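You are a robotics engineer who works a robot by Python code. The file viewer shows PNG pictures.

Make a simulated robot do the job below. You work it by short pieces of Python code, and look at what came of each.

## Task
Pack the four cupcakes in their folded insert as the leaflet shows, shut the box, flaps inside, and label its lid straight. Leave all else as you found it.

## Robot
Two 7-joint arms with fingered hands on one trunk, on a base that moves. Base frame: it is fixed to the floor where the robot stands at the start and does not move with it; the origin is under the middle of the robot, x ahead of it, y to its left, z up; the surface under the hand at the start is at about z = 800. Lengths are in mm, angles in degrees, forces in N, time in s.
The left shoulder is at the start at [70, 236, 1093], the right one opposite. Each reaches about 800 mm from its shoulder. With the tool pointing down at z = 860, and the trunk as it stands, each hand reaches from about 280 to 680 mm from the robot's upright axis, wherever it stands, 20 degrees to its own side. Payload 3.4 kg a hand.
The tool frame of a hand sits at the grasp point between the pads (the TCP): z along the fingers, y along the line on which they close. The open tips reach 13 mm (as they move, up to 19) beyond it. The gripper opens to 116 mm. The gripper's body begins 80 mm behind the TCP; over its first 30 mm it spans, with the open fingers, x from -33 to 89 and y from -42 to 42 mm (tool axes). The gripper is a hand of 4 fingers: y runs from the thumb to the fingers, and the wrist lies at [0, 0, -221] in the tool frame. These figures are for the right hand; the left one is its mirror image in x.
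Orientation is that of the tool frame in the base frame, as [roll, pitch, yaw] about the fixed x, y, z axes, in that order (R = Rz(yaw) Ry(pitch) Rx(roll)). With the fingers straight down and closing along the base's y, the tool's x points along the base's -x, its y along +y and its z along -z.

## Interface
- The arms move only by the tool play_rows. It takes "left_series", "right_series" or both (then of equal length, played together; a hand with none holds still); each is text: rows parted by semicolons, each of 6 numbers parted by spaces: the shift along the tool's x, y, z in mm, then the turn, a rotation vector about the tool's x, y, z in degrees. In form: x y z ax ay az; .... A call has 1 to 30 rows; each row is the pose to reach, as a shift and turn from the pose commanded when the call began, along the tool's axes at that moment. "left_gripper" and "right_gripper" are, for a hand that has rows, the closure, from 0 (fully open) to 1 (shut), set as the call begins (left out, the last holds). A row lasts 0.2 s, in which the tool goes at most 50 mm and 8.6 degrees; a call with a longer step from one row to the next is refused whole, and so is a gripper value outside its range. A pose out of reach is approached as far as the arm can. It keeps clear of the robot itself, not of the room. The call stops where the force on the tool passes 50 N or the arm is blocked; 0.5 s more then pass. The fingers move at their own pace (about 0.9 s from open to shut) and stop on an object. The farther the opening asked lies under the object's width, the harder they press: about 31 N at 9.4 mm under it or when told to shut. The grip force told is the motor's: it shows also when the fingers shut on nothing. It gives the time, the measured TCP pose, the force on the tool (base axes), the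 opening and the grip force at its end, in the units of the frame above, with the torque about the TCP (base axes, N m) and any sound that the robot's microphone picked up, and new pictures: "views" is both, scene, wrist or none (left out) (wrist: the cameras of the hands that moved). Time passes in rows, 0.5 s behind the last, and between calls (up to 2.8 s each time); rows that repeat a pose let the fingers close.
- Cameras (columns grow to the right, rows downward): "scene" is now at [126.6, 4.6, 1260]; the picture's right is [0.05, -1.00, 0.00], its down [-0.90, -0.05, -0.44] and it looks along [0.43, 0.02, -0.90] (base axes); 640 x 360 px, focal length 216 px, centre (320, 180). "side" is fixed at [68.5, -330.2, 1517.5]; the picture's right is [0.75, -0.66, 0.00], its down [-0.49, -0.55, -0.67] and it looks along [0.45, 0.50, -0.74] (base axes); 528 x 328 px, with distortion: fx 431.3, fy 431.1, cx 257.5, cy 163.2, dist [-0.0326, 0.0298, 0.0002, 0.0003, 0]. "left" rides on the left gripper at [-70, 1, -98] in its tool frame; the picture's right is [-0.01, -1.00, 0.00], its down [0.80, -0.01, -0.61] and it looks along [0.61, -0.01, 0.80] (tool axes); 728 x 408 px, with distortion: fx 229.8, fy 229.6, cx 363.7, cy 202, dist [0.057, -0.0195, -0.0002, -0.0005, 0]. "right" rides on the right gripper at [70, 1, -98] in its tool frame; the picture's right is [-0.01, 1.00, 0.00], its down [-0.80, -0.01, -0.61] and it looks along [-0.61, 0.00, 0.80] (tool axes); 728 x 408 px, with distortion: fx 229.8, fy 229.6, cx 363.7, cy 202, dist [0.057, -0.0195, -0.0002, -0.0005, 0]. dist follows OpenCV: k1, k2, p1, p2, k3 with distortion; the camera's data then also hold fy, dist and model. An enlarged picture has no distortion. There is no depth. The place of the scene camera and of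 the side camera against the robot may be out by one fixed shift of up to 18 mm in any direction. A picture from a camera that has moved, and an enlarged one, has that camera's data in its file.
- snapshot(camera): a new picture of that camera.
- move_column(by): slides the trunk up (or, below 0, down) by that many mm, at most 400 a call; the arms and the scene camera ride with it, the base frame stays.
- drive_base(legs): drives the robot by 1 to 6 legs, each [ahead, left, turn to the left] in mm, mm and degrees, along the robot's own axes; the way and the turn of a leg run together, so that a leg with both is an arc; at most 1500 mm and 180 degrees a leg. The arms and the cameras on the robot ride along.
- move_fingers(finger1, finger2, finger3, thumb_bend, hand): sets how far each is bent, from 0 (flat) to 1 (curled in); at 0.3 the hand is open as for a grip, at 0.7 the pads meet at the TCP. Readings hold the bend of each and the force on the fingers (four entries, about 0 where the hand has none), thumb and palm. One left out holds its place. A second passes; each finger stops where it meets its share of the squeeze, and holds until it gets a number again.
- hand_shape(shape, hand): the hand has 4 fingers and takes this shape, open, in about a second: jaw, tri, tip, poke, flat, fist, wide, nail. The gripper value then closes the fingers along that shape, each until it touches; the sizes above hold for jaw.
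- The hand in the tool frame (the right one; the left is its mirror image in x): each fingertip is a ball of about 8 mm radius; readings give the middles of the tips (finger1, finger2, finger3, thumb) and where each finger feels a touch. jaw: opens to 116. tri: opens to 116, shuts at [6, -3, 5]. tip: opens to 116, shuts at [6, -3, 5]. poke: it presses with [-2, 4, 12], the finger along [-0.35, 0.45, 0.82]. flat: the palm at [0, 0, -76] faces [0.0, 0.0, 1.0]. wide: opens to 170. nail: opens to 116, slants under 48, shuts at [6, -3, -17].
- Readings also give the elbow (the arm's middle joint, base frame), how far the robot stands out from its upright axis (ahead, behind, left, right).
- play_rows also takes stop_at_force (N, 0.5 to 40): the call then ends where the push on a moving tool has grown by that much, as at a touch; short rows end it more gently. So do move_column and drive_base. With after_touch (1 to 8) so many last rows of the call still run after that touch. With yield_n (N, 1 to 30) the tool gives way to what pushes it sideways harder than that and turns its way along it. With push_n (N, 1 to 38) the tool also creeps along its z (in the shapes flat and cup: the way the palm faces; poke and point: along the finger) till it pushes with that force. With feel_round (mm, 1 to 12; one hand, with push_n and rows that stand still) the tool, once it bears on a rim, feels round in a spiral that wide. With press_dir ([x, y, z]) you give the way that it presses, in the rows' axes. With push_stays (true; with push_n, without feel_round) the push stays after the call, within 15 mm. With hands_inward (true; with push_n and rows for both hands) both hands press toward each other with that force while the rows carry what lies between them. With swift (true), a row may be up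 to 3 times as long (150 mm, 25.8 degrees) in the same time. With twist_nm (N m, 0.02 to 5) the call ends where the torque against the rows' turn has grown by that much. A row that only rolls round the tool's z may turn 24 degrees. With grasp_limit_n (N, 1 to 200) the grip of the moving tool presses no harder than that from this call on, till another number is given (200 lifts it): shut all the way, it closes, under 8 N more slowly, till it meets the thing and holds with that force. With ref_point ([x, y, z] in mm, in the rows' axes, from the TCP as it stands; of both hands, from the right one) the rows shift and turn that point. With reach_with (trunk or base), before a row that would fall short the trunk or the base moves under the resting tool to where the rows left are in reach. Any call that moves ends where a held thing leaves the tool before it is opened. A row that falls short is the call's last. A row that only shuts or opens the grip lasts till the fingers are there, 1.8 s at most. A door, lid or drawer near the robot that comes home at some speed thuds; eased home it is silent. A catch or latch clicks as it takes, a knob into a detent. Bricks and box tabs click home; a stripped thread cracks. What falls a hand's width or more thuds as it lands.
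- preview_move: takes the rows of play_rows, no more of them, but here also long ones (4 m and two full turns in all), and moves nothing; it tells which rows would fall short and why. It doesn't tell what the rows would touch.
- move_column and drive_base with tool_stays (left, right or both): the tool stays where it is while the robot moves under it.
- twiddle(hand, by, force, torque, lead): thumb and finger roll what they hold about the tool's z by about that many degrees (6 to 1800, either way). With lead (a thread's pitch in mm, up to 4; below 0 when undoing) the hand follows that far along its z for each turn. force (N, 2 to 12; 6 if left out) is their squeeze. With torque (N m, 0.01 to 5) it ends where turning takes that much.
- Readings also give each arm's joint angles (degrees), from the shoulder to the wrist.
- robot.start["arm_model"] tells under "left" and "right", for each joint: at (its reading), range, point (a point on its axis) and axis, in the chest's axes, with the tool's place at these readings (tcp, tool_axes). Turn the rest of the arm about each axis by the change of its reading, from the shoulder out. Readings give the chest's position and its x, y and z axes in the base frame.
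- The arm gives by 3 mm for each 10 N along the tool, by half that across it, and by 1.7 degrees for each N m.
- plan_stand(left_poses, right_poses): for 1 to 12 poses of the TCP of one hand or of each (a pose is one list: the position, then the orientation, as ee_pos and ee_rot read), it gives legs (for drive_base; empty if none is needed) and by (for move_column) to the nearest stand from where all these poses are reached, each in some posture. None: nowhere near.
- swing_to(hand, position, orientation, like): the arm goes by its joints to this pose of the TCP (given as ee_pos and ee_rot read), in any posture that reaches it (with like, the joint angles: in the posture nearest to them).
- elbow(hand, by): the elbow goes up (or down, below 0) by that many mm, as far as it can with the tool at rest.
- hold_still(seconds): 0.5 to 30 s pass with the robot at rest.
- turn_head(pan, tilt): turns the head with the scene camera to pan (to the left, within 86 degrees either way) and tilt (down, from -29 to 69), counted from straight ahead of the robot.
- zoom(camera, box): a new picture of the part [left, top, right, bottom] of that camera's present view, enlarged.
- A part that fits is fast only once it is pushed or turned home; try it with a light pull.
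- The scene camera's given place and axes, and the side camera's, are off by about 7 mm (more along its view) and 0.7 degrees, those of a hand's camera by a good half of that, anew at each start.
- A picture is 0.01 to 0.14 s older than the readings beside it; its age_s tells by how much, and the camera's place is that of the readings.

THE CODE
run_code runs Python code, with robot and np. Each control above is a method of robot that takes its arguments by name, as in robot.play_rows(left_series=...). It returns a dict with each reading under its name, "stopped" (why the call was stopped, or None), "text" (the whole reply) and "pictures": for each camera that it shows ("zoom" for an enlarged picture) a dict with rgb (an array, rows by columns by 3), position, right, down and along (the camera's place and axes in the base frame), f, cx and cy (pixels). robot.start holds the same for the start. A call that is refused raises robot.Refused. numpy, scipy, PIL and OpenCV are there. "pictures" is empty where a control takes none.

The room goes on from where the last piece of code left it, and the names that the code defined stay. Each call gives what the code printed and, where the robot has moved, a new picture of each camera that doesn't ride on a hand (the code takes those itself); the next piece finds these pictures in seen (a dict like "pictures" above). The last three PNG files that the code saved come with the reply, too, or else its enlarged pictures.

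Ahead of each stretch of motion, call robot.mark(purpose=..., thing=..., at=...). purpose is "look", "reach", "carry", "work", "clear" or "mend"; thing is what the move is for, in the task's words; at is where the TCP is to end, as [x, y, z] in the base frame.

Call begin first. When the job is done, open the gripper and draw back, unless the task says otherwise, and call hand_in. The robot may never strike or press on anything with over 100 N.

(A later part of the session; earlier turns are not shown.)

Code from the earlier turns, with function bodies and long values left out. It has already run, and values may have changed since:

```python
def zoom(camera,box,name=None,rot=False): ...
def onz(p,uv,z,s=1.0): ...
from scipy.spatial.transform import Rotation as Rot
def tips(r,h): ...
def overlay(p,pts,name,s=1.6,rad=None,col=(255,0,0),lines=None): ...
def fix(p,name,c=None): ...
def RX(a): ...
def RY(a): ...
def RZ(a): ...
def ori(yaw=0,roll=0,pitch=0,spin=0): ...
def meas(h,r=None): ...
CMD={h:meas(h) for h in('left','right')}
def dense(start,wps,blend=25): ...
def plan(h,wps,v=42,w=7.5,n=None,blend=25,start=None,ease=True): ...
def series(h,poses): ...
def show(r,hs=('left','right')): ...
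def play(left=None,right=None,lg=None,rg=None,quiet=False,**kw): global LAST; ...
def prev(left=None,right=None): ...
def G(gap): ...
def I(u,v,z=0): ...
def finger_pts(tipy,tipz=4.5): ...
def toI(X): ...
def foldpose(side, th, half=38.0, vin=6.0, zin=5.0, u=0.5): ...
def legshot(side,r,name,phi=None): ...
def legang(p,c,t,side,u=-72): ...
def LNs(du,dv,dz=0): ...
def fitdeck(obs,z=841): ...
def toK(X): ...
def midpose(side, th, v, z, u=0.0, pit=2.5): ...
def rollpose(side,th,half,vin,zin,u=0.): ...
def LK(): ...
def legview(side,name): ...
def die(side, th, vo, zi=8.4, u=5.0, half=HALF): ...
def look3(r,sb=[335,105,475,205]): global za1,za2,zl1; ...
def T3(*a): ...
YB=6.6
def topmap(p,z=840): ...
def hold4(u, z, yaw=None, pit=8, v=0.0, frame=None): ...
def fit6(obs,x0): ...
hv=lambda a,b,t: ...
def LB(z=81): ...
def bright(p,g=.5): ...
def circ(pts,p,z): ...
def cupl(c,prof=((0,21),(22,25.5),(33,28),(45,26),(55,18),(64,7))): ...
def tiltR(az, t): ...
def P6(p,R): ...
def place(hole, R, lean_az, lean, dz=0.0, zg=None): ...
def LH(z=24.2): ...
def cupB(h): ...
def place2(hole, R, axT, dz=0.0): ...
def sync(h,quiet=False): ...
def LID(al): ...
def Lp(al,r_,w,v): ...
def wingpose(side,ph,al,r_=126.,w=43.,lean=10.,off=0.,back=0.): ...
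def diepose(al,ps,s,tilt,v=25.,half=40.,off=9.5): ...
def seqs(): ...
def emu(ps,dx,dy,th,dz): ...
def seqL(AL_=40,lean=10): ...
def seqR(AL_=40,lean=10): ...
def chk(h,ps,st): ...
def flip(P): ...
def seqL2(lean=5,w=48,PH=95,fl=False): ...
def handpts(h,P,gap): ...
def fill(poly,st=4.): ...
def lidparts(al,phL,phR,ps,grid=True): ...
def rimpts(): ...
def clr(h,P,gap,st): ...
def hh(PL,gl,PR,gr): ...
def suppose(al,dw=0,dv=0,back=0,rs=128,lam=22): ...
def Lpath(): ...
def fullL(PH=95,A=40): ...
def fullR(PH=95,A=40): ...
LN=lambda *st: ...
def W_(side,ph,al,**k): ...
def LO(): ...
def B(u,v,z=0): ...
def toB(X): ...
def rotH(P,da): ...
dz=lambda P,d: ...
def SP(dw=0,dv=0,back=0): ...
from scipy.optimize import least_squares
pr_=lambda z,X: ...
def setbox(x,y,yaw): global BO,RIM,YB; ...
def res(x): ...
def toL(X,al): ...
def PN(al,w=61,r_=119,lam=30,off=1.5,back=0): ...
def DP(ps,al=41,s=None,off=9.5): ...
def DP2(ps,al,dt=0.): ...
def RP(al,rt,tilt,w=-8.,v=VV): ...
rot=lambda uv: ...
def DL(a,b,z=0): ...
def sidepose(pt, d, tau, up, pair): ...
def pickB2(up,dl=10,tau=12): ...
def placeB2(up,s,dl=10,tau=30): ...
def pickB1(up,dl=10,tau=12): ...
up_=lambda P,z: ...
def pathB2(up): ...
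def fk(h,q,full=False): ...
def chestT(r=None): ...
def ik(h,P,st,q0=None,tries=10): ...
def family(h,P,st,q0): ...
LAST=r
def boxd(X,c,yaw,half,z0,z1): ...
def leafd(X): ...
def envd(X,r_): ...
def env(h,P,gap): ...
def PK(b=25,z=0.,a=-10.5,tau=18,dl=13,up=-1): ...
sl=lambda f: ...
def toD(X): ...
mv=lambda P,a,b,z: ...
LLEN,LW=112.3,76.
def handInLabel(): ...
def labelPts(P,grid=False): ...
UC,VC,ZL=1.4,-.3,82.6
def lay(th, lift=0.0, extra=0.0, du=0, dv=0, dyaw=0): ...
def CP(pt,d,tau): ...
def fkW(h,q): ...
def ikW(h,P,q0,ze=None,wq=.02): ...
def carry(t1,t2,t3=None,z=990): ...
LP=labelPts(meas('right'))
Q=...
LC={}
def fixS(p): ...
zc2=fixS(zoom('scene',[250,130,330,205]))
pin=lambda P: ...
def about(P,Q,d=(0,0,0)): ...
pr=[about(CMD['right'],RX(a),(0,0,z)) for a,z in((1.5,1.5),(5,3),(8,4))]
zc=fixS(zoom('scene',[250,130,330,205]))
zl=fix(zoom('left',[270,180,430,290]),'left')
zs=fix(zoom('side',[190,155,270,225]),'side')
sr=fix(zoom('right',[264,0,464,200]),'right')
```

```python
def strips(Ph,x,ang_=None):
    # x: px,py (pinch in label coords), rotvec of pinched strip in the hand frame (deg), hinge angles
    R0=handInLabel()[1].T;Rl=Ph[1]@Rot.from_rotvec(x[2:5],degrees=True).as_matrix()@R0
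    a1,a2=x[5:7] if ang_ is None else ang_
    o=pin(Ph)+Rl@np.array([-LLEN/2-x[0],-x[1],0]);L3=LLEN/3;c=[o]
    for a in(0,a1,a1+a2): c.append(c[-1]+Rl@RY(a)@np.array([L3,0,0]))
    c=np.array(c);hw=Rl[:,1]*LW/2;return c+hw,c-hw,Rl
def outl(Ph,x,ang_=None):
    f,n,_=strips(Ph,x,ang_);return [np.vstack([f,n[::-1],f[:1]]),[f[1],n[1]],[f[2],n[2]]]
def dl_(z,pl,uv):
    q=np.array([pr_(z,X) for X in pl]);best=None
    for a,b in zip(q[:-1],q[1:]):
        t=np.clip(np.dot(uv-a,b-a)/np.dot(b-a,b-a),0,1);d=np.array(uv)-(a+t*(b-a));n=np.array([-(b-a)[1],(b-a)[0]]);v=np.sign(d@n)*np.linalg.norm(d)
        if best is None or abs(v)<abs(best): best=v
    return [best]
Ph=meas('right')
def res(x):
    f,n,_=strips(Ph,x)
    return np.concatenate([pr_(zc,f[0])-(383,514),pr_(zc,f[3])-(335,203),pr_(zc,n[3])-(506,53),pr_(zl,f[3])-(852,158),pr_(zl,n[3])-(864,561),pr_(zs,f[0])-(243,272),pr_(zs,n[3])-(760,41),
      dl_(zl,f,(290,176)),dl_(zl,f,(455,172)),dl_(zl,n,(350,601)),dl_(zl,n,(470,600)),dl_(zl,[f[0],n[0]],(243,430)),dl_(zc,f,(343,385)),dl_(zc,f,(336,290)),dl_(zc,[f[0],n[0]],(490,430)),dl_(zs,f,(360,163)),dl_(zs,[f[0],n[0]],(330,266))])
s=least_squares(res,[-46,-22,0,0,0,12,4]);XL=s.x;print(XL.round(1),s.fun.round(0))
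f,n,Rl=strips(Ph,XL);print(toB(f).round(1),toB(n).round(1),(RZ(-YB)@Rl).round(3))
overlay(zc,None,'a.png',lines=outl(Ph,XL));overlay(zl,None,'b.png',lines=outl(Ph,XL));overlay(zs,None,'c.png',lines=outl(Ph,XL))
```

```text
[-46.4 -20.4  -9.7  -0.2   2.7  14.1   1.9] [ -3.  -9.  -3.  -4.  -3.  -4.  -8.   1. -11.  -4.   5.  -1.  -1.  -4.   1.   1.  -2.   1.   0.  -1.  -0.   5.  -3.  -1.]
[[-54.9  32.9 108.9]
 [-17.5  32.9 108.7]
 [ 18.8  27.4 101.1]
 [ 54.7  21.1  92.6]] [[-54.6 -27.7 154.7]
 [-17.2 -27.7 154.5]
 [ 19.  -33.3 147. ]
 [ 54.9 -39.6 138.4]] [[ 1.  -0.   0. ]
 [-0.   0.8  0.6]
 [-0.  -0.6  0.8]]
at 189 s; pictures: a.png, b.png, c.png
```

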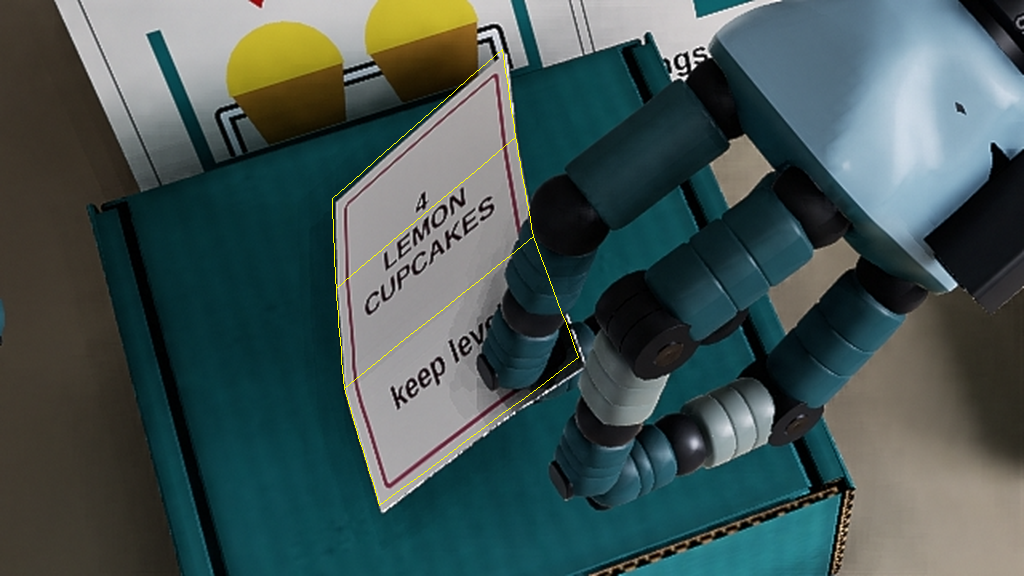

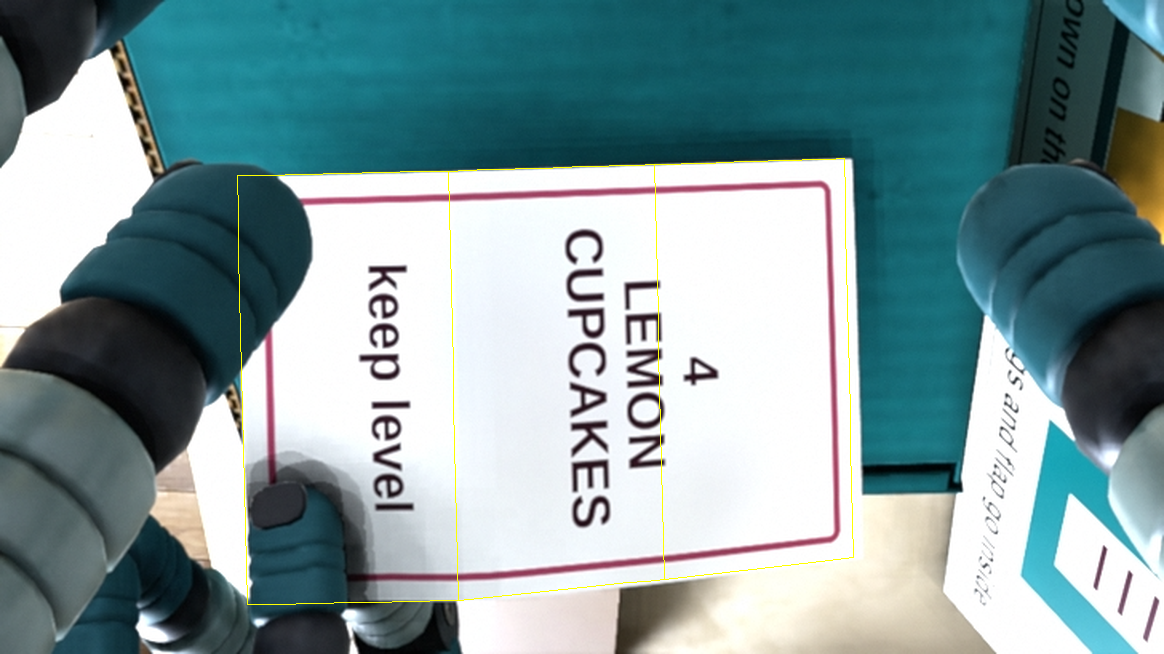

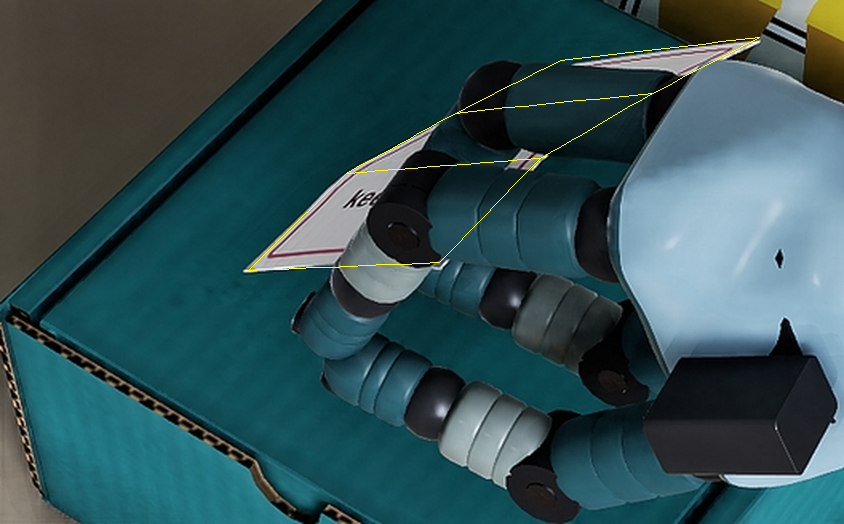

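```python
ZL=82.
err=meas('right')[0]-CMD['right'][0];print(err)
Pc=CMD['right'];Q5=RX(-5)
def place(Q,target_far0):
    # hand pose (commanded) with turn Q about the pinch so that the far front corner goes to target (box coords)
    P=about(Pc,Q);f,n,_=strips((P[0]+err,P[1]),XL,(0,0));return (P[0]+B(*target_far0)-f[0],P[1])
T0=np.array([UC-LLEN/2,VC+LW/2,ZL])
PB=place(Q5,T0);PA=place(Q5,T0+[0,12.5,14.]);PA0=place(Q5,T0+[0,12.5,21.])
for P in(PA0,PA,PB): print(toB(strips(P,XL,(13.2,1.8))[0]).round(1)[[0,3]],env('right',P,0)['box'])
def PINL(z,v=29.,du=0.): 
    R=ori(YB+90);return (B(UC+du,v+19,z)-R@np.array([0,0,5.]),R)
HOV=PINL(ZL+8+32,v=38)
pr=plan('right',[(*PA0,3),PA],n=5)+plan('right',[PB],n=4,start=PA)
pl=plan('left',[(*PINL(ZL+70,v=75),30),HOV],n=9)
print([hh(a,76,b,0) for a,b in zip(pl,pr)],hh(PINL(ZL+12),76,PB,0));prev(left=pl,right=pr)
robot.mark(purpose='carry',thing='label',at=list(map(float,PB[0])))
r=play(left=pl,right=pr,lg=G(76),views='wrist')
if r['stopped']: sync('left');sync('right')
TG=[[B(UC+a*LLEN/2,VC+b*LW/2,ZL) for a,b in((-1,-1),(-1,1),(1,1),(1,-1),(-1,-1))]]
zc=fixS(zoom('scene',[240,130,335,215]));overlay(zc,None,'a.png',lines=TG)
zl=fix(r['pictures']['left'],'left');overlay(zl,None,'b.png',lines=TG+[lidparts(90,88,88,90,False)['lid']])
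zr=fix(r['pictures']['right'],'right');overlay(zr,None,'c.png',lines=TG)
```

```text
[ 0.1 -0.6 -0.1]
[[-54.7  50.8 103.1]
 [ 55.2  38.3  88.5]] 36
[[-54.7  50.8  96.1]
 [ 55.2  38.3  81.5]] 29
[[-54.7  38.3  82.1]
 [ 55.2  25.8  67.5]] 15
[96.8, 82.8, 67.0, 53.0, 43.1, 34.8, 27.9, 24.1, 22.6] 13.5
every row is in reach
left fingertips at the last pose, as now bent (base frame): [[309.0, 147.0, 932.0], [318.0, 110.0, 932.0], [392.0, 128.0, 933.0], [383.0, 165.0, 933.0]]
right fingertips at the last pose, as now bent (base frame): [[321.0, 61.0, 926.0], [287.0, 46.0, 931.0], [285.0, 52.0, 941.0], [319.0, 68.0, 936.0]]
t 192.4 stopped: None
  left pos [351.8, 136.8, 936.1] rot [-179.9, 0.0, -76.8] F [-0.9, 0.4, 0.3] gap 75.0 grip 0.2 ff [0.0, 0.0, 0.1, 0.1, 0.1, 0.0] | err [ 1.3  0.  -0.9] 0.3
    q [90.5, 55.7, -90.6, 139.0, -90.2, 89.7, 106.9] elbow [342.8, 440.8, 1158.5]
  right pos [305.1, 55.7, 935.7] rot [-121.2, 6.6, 24.2] F [-0.1, -1.0, 0.5] gap 0.0 grip 6.3 ff [5.6, 0.1, 0.1, 0.0, 5.4, 0.1] | err [ 0.2  1.5 -0.2] 0.3
    q [94.9, 32.0, -114.9, 110.9, -26.4, 44.9, -83.7] elbow [262.1, -363.9, 1168.1]
  extra: ['right_touch: [[18.5, 1.1, 4.4], -, -, [18.8, 0.6, 3.6]]', "left joints allow a turn about the tool's z of: [280.0, -60.0]", "right joints allow a turn about the tool's z of: [300.0, -110.0]"]
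at 192 s; pictures: scene, side, a.png, b.png, c.png
```

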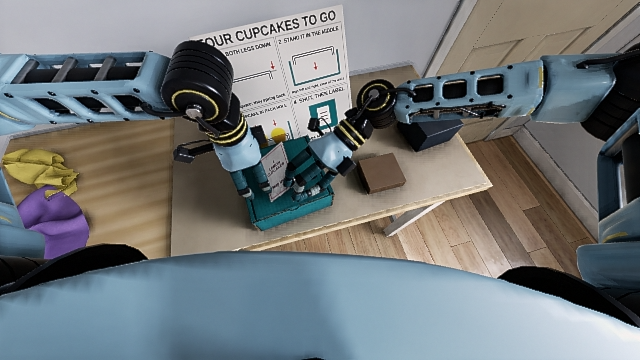

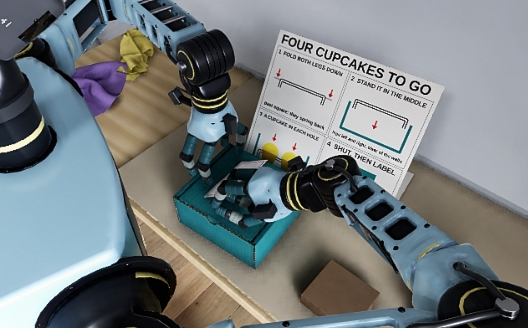

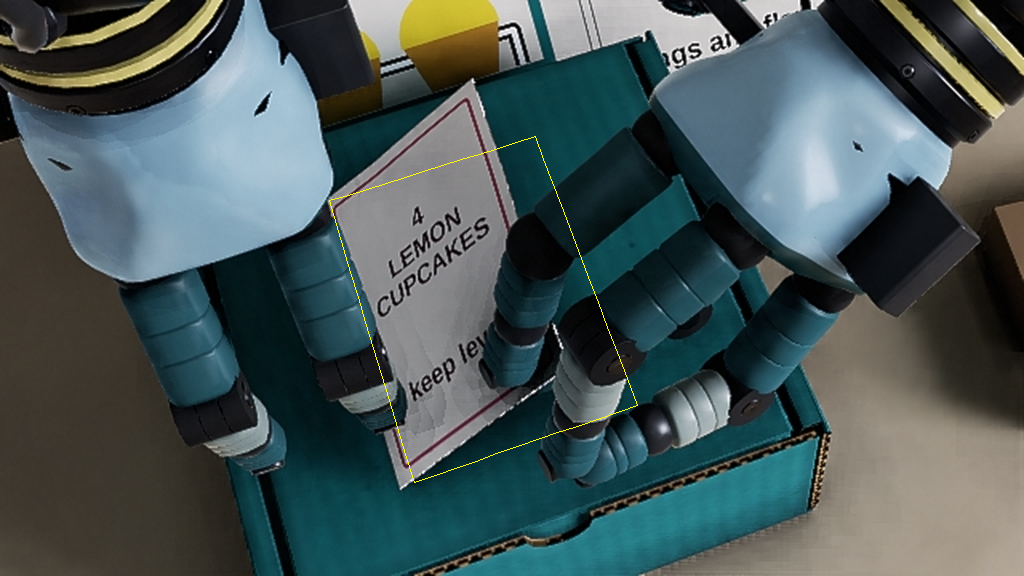

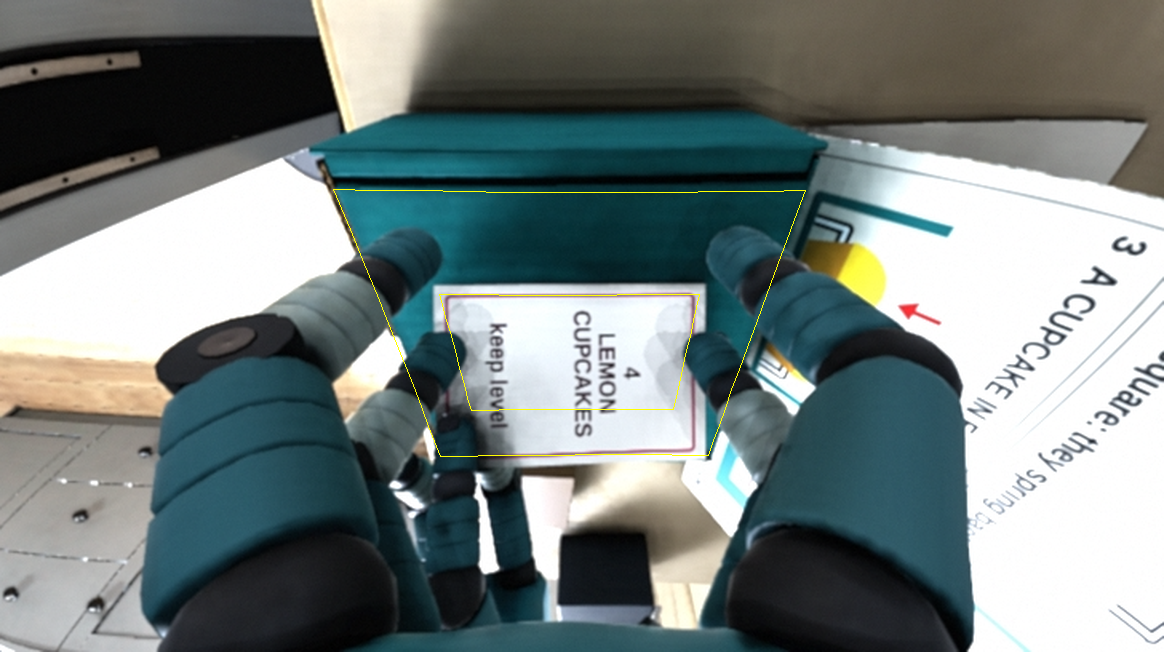

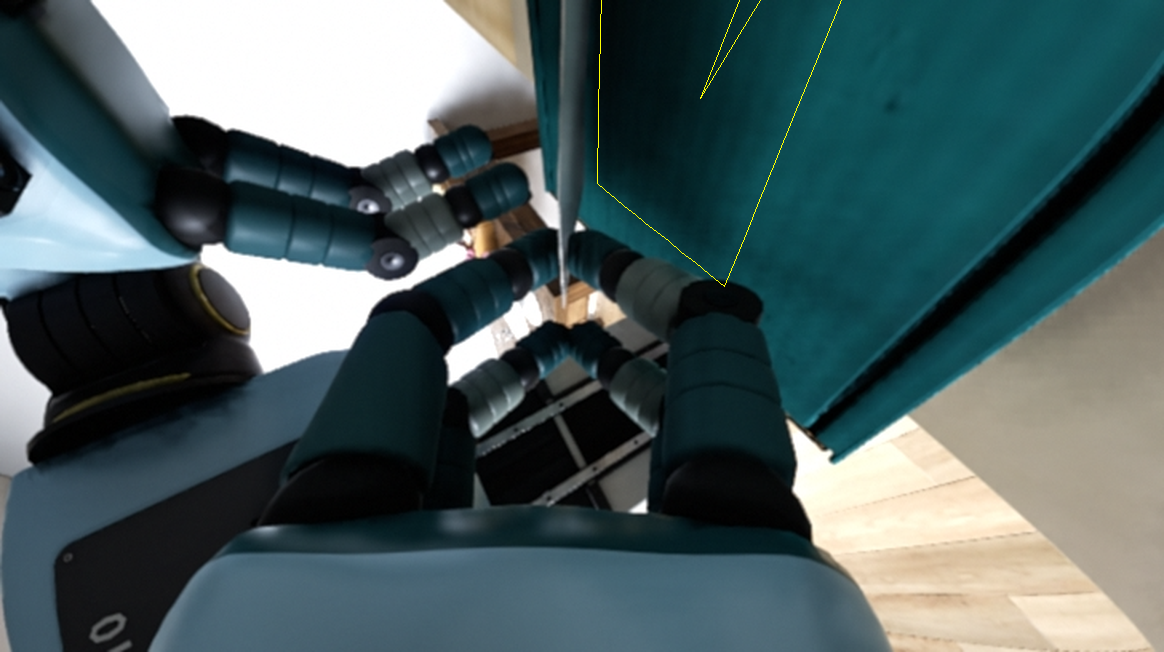

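```python
Pc=CMD['right'];print(toB(pin(meas('right'))))
def arcP(th,ex,dv): 
    t0,t=np.radians(42),np.radians(th);return about(Pc,RX(-ex),(0,-58.4*(np.cos(t)-np.cos(t0))+dv,58.4*(np.sin(t)-np.sin(t0))))
pr=[arcP(*x) for x in((40.5,.3,-.4),(36.5,1.3,-1),(32,2.5,-1.4),(28,3.5,-1.5),(26,4,-1.5))]
print([env('right',P,0)['box'] for P in pr])
pl=plan('left',[PINL(ZL+8+14,v=30)],n=5)
print(hh(pl[-1],76,pr[-1],0))
r=play(left=pl,right=pr,views='wrist')
if r['stopped']: sync('left');sync('right')
print(toB(tips(r,'right')).round(1),toB(tips(r,'left')).round(1))
zc=fixS(zoom('scene',[240,130,335,215]));overlay(zc,None,'a.png',lines=TG)
zl=fix(r['pictures']['left'],'left');overlay(zl,None,'b.png',lines=TG+[lidparts(90,88,88,90,False)['lid']])
zr=fix(r['pictures']['right'],'right');overlay(zr,None,'c.png',lines=TG)
```

```text
[[-44.1  -3.6 120.9]]
[14, 12, 9, 6, 5]
24.7
t 193.9 stopped: None
  left pos [353.6, 128.4, 920.2] rot [-179.9, 0.0, -76.8] F [-0.3, -0.4, 0.6] gap 75.0 grip 0.0 ff [0.1, 0.1, 0.1, 0.0, 0.0, 0.0] | err [ 1.3 -0.6  1.2] 0.3
    q [88.5, 53.4, -92.4, 137.6, -93.6, 88.2, 107.9] elbow [348.0, 434.3, 1153.1]
  right pos [307.0, 43.4, 921.1] rot [-125.3, 7.4, 23.6] F [0.5, 0.2, 0.0] gap 0.0 grip 6.5 ff [5.5, 0.1, 0.0, 0.0, 5.4, 0.0] | err [-0.2 -0.9 -1.9] 0.2
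    q [96.9, 31.5, -117.3, 110.7, -28.9, 44.9, -81.6] elbow [263.3, -362.3, 1176.5]
  extra: ['right_touch: [[18.9, 0.5, 4.2], -, -, [19.3, 1.1, 3.2]]', "left joints allow a turn about the tool's z of: [280.0, -60.0]", "right joints allow a turn about the tool's z of: [290.0, -110.0]"]
[[-44.  -21.8 100.3]
 [-82.  -27.6 106.7]
 [-82.3 -19.5 116.5]
 [-45.1 -13.9 109.8]] [[-43.3  67.2 105.5]
 [-42.8  29.2 105. ]
 [ 47.8  29.3 107.1]
 [ 48.5  67.4 106.1]]
at 194 s; pictures: scene, side, a.png, b.png, c.png
```

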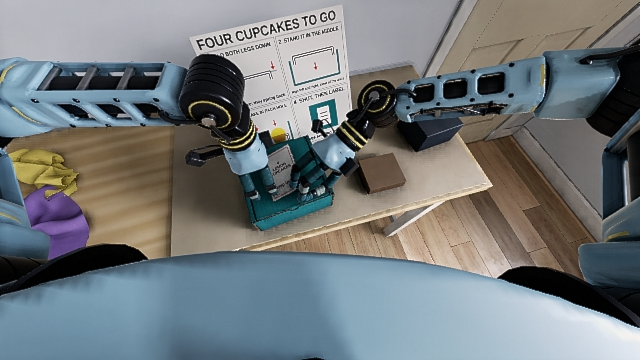

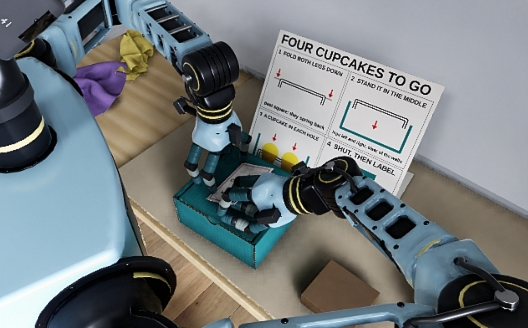

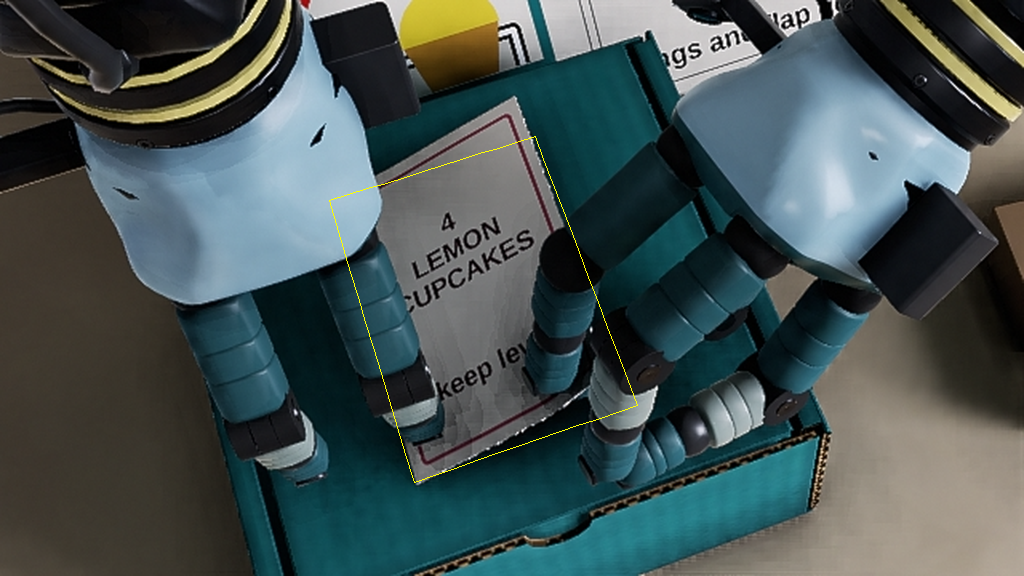

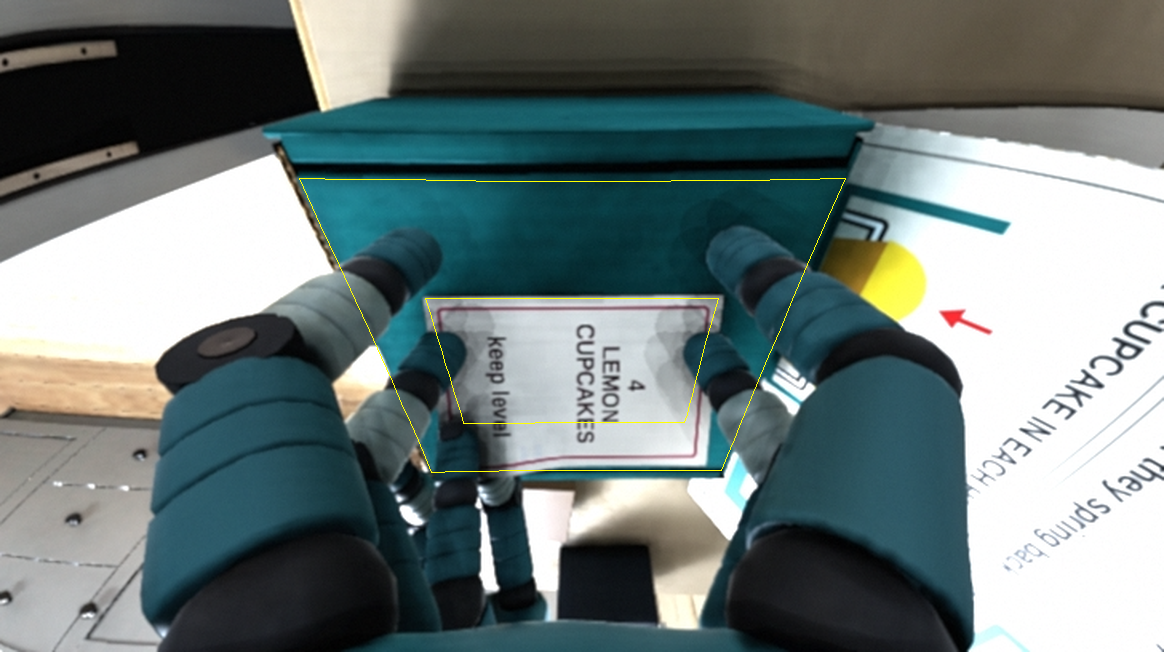

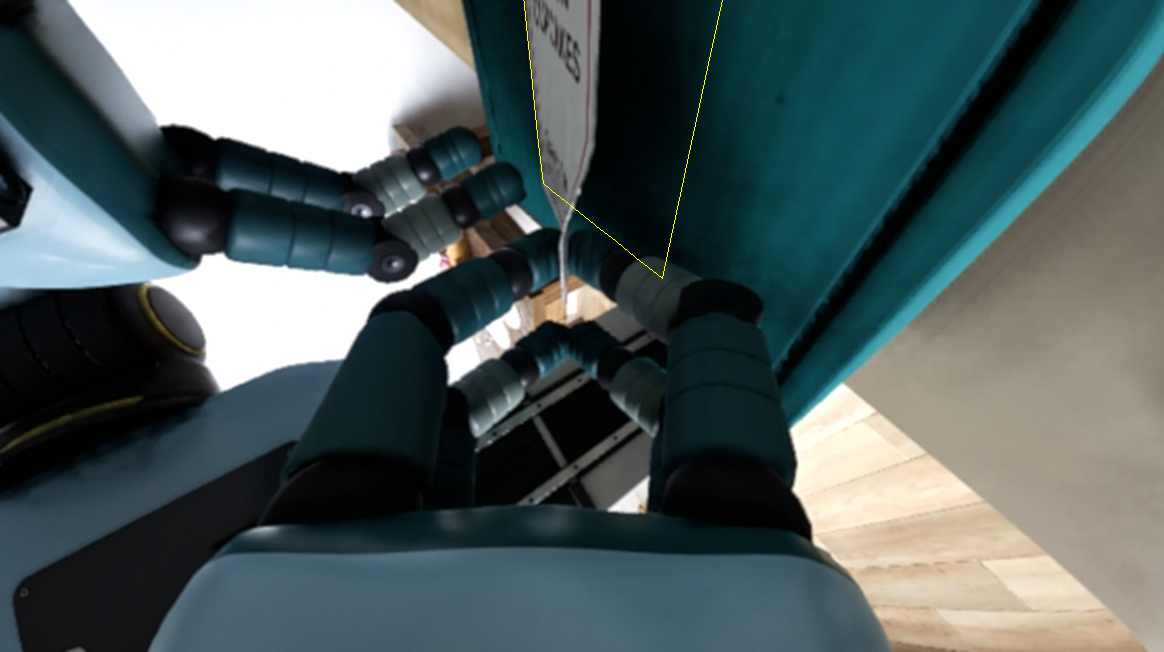

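```python
robot.mark(purpose='work',thing='label',at=list(map(float,PINL(ZL+8,v=30)[0])))
P=CMD['left']
r=play(left=[(P[0]+[0,0,-z],P[1]) for z in(3,5,5,5,5,5,5,5)],push_n=3,push_stays=True,views='wrist')
print(r['text'][:400]);print(toB(tips(r,'left')).round(1),r['right_contact_force'])
zc=fixS(zoom('scene',[240,130,335,215]));overlay(zc,None,'a.png',lines=TG)
zl=fix(r['pictures']['left'],'left');overlay(zl,None,'b.png',lines=TG+[lidparts(90,88,88,90,False)['lid']])
```

```text
t 195.9 stopped: None
  left pos [353.7, 128.6, 907.0] rot [-179.9, 0.0, -76.8] F [-0.3, 0.6, -0.3] gap 75.0 grip 0.2 ff [0.0, 0.1, 0.1, 0.0, 0.0, 0.0] | err [0. 0. 0.] 0.0
    q [87.0, 53.3, -93.7, 137.4, -96.0, 87.2, 107.9] elbow [345.9, 431.4, 1147.3]
  extra: ['left_mean force: [0.27, 0.0, -0.14]', 'left_still pressing with: 3', 'right_mean force: [-0.02, -0.02, -0.15]', 'right_touch: [[18.6, 1.1, 5.0], -, -, [17.8, -0.1, 4.2]]', "left joints allow a turn about the tool's z of: [280.0, -60.0]"]
time_s: 195.9
left_ee_pos: [353.7, 128.6, 907.0]
left_ee_rot: [-179.9, 0.0, -76.8]
left_contact_force: [-0.3, 0.6, -0.3]
left_mean force: [0.27, 0.0, -0.14]
left_still pressing with: 3
left_moment: [-0.05, -0.01, 0.01]
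left_finger_gap: 75.0
left_grasp_force: 0.2
left_shape: tri
left_bend: [0.44, 0.44, 0.44, 0.44]
left_finger forces: [0.0, 0.1, 0.1, 0.0, 0.0, 0.0]
left_fingertips: [[-18.9, 45.9, 4.
[[-43.2  67.4  92.3]
 [-42.7  29.4  91.8]
 [ 47.9  29.5  93.9]
 [ 48.6  67.6  92.9]] [-0.1, -0.1, -0.3]
at 196 s; pictures: scene, side, a.png, b.png
```

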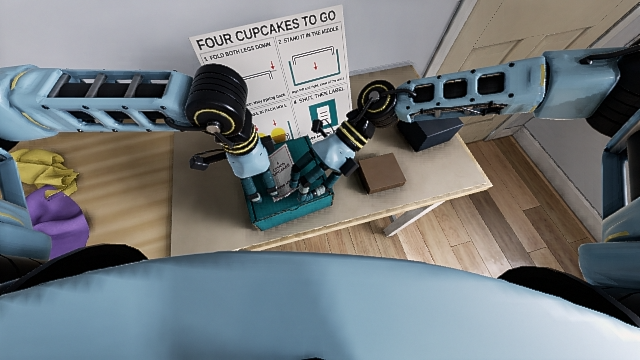

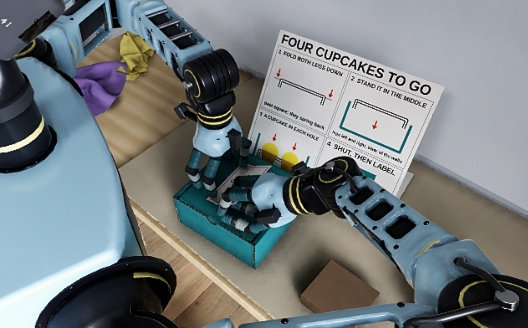

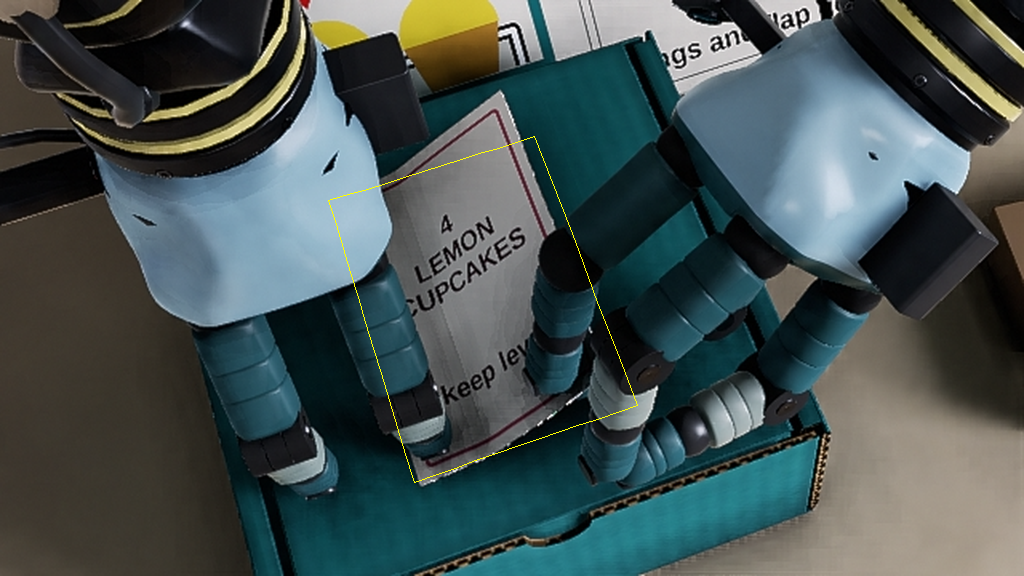

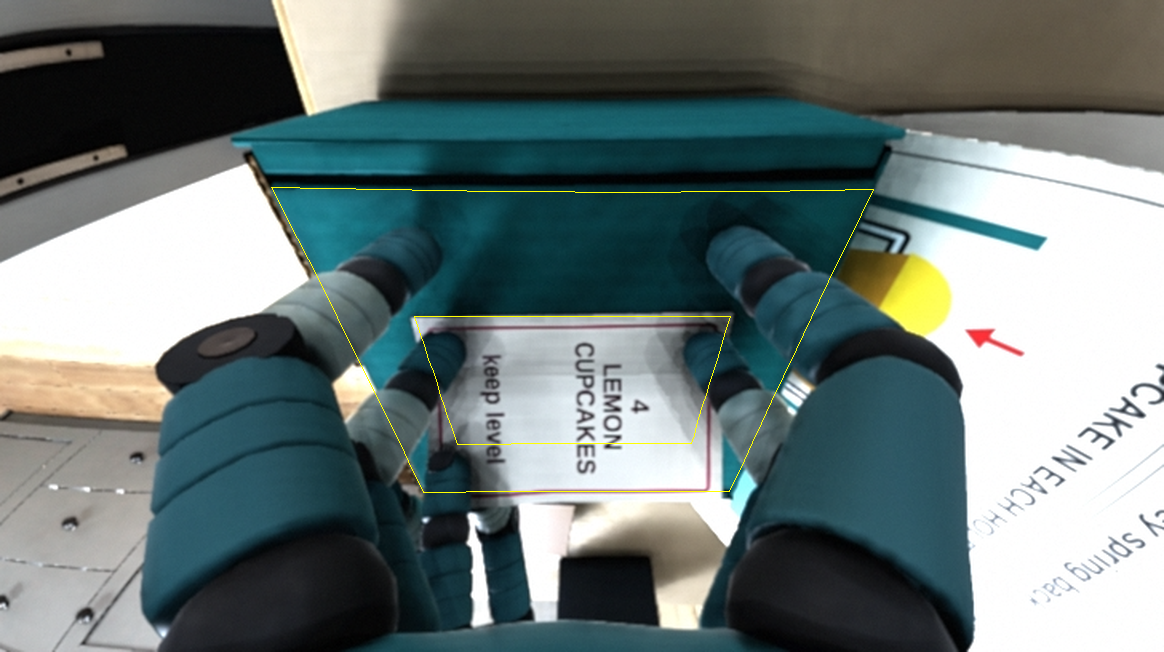

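```python
r=robot.hold_still(seconds=.7);LAST=r;show(r,['left','right']);print(toB(tips(r,'left')).round(1))
zl=fix(robot.snapshot(camera='left')['pictures']['left'],'left');overlay(zl,None,'b.png',lines=TG+[lidparts(90,88,88,90,False)['lid']])
zr=fix(robot.snapshot(camera='right')['pictures']['right'],'right');overlay(zr,None,'c.png')
```

```text
t 196.6 stopped: None
  left pos [353.7, 129.2, 905.7] rot [-179.9, 0.0, -76.8] F [-0.3, -0.1, 0.0] gap 75.0 grip 0.0 ff [0.0, 0.6, 0.0, 0.0, 0.0, 0.0] | err [ 0.   0.6 -1.3] 0.0
    q [86.8, 53.1, -93.9, 137.3, -96.2, 87.1, 108.0] elbow [346.6, 432.1, 1146.2]
  right pos [306.9, 43.4, 921.2] rot [-125.3, 7.4, 23.6] F [0.4, 0.4, -0.3] gap 0.0 grip 6.4 ff [5.8, 0.0, 0.0, 0.0, 5.9, 0.0] | err [-0.3 -0.9 -1.8] 0.2
    q [96.9, 31.5, -117.3, 110.7, -28.9, 44.9, -81.6] elbow [263.3, -362.3, 1176.5]
  extra: ['left_mean force: [0.37, -0.33, -0.27]', 'left_still pressing with: 3', 'left_touch: [-, [23.5, 50.8, 13.1], -, -]', 'right_mean force: [0.36, 0.02, -0.39]', 'right_touch: [[19.5, 0.8, 4.1], -, -, [17.8, 0.0, 4.2]]']
[[-43.1  68.   91. ]
 [-42.5  30.   90.5]
 [ 48.1  30.1  92.6]
 [ 48.8  68.2  91.6]]
at 197 s; pictures: scene, side, b.png, c.png
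```

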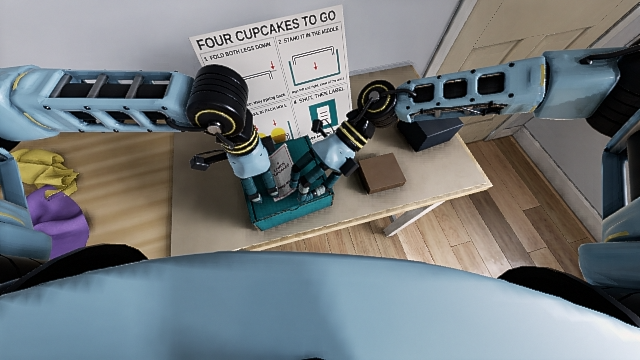

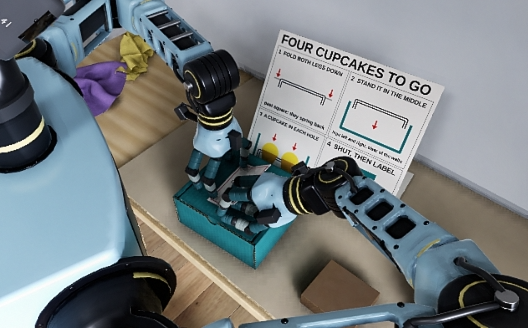

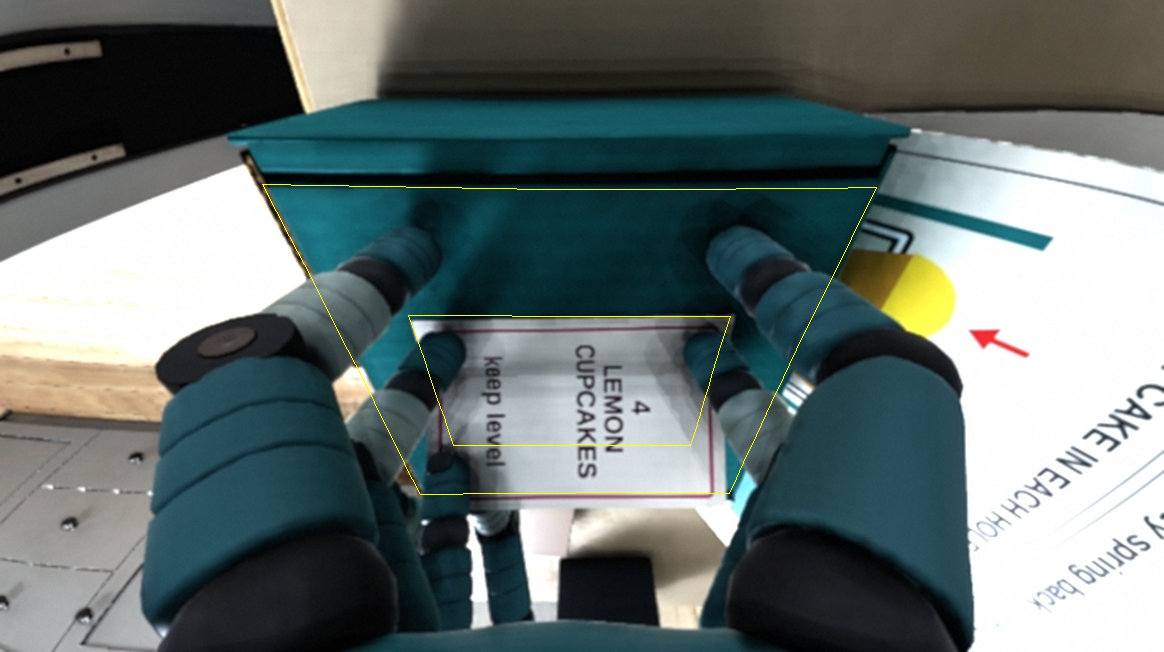

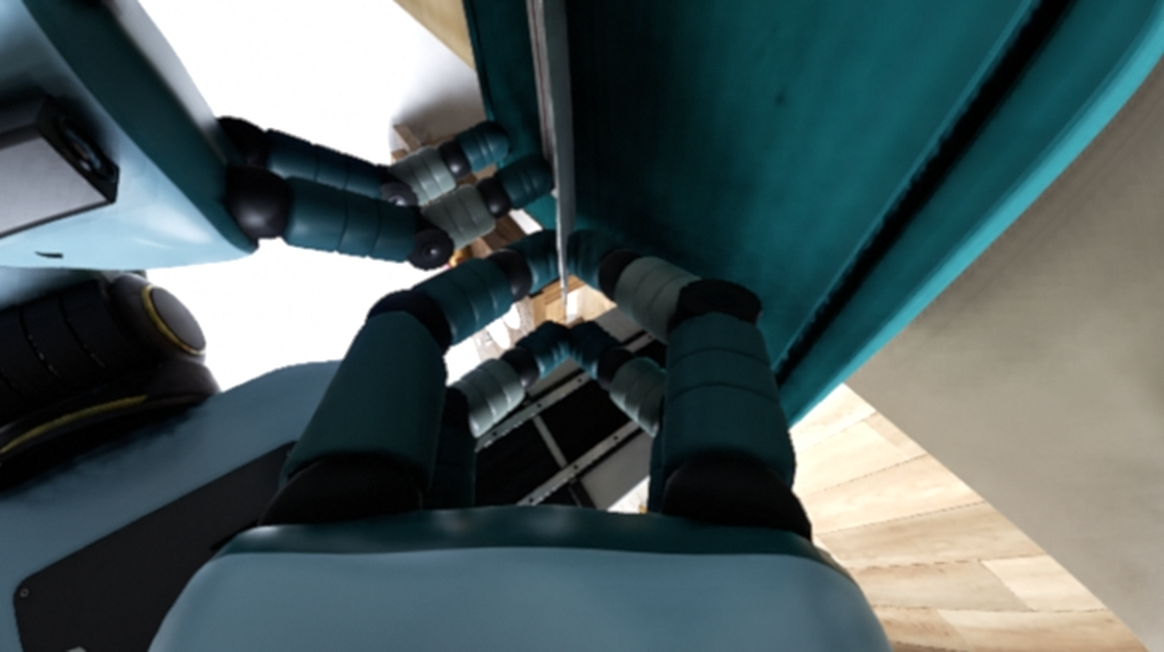

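```python
U_=RZ(YB);p,R=CMD['right']
out=(p+U_@[-12,-95,40],R)
robot.mark(purpose='clear',thing='label',at=list(map(float,out[0])))
r=robot.move_fingers(thumb_bend=.58,finger3=.58,hand='right');LAST=r;show(r,['left','right'])
print(toB(tips(r,'right')).round(1),toB(tips(r,'left')).round(1))
zl=fix(robot.snapshot(camera='left')['pictures']['left'],'left');overlay(zl,None,'a.png',lines=TG+[lidparts(90,88,88,90,False)['lid']])
```

```text
t 198.0 stopped: None
  left pos [353.5, 127.5, 904.4] rot [180.0, -0.1, -76.7] F [0.2, -0.1, 3.1] gap 75.1 grip 0.1 ff [0.0, 2.5, 0.1, 0.1, 0.0, 0.0] | err [-0.2 -1.1 -2.6] 0.2
    q [86.6, 53.4, -94.0, 137.3, -96.5, 86.8, 107.7] elbow [346.7, 434.9, 1146.3]
  right pos [306.8, 43.6, 921.0] rot [-125.3, 7.4, 23.6] F [-0.6, 0.9, -0.3] gap 5.0 grip 0.7 ff [0.7, 0.1, 0.0, 0.1, 0.0, 0.0] | err [-0.4 -0.7 -2. ] 0.2
    q [96.8, 31.5, -117.3, 110.7, -28.9, 44.9, -81.6] elbow [262.4, -360.6, 1174.1]
  extra: ['left_mean force: [0.08, -0.4, 0.99]', 'left_still pressing with: 3', 'left_touch: [-, [19.1, 51.6, 12.9], -, -]', 'right_mean force: [-0.17, 0.41, -0.47]', 'right_touch: [[18.9, -0.4, 5.7], -, -, -]']
[[-45.8 -19.8  99.8]
 [-82.1 -27.3 106.6]
 [-82.1 -17.1 121.1]
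 [-46.3  -8.3 117.1]] [[-43.7  66.3  89.8]
 [-43.1  28.3  89.3]
 [ 47.5  28.6  91.2]
 [ 48.1  66.7  90.2]]
at 198 s; pictures: scene, side, a.png
```

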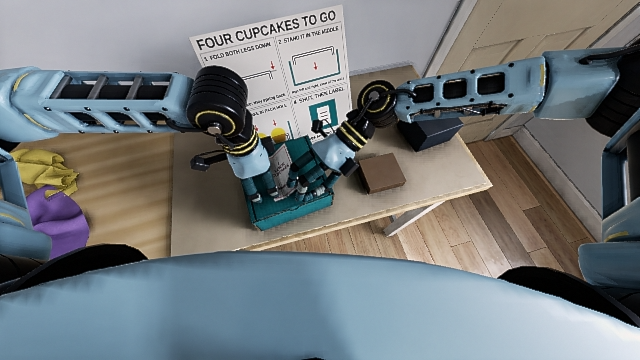

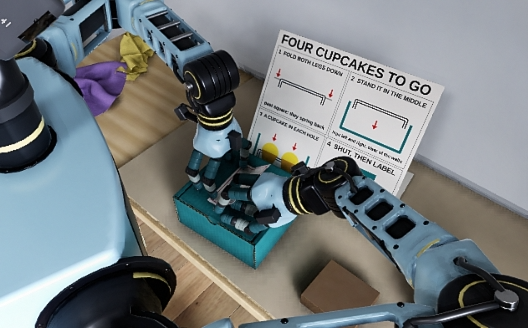

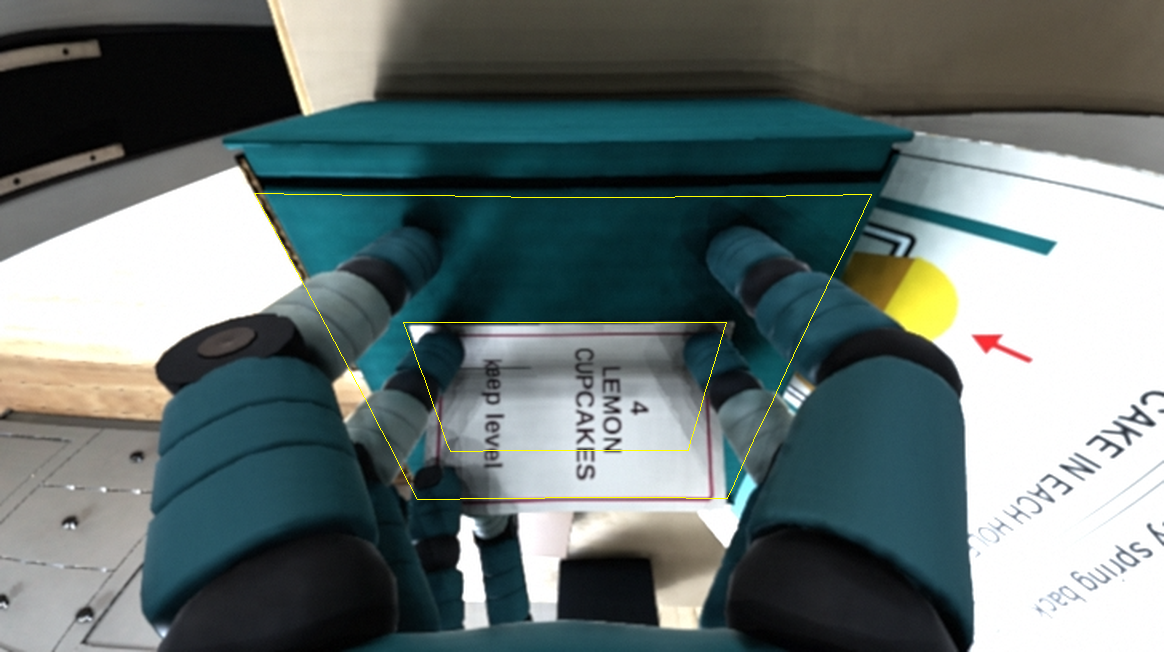

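```python
pr=[(p+U_@[-a*.2,-a,z],R) for a,z in((3,0),(9,0),(16,0),(24,.5),(32,1.5),(38,3))]
r=play(right=pr,views='wrist')
if r['stopped']: sync('right')
show(r,['left']);print(toB(tips(r,'right')).round(1))
zl=fix(robot.snapshot(camera='left')['pictures']['left'],'left');overlay(zl,None,'a.png',lines=TG+[lidparts(90,88,88,90,False)['lid']])
zr=fix(r['pictures']['right'],'right');overlay(zr,None,'b.png')
zc=fixS(zoom('scene',[240,130,335,215]));overlay(zc,None,'c.png',lines=TG)
```

```text
t 199.9 stopped: None
  right pos [307.6, 5.6, 924.9] rot [-125.3, 7.4, 23.6] F [-0.1, -0.3, -0.2] gap 15.6 grip 0.7 ff [0.6, 0.1, 0.1, 0.1, 0.0, 0.0] | err [-1.1  0.1 -1.1] 0.2
    q [97.7, 38.8, -118.0, 112.5, -29.9, 49.6, -83.9] elbow [240.1, -390.8, 1176.2]
  extra: ['left_still pressing with: 3', 'left_touch: [-, -, [19.2, -50.7, 12.9], [-15.9, -50.8, 12.9]]', 'right_touch: [[17.9, -0.5, 5.4], -, -, -]', "right joints allow a turn about the tool's z of: [290.0, -100.0]"]
t 199.9 stopped: None
  left pos [353.8, 129.1, 903.2] rot [-179.8, 0.0, -76.8] F [-0.2, -0.1, 2.2] gap 75.4 grip 0.1 ff [0.3, 0.1, 0.5, 0.0, 1.0, 0.0] | err [ 0.1  0.5 -3.8] 0.1
    q [86.4, 53.2, -94.1, 137.3, -96.9, 86.9, 107.9] elbow [344.5, 434.5, 1145.9]
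  extra: ['left_still pressing with: 3', 'left_touch: [-, -, [19.2, -50.7, 12.9], [-15.9, -50.8, 12.9]]', 'right_touch: [[17.9, -0.5, 5.4], -, -, -]', "right joints allow a turn about the tool's z of: [290.0, -100.0]"]
[[-53.1 -57.3 105.4]
 [-90.2 -64.5 110.5]
 [-90.5 -46.2 134.4]
 [-54.8 -38.4 128.5]]
at 200 s; pictures: scene, side, a.png, b.png, c.png
```

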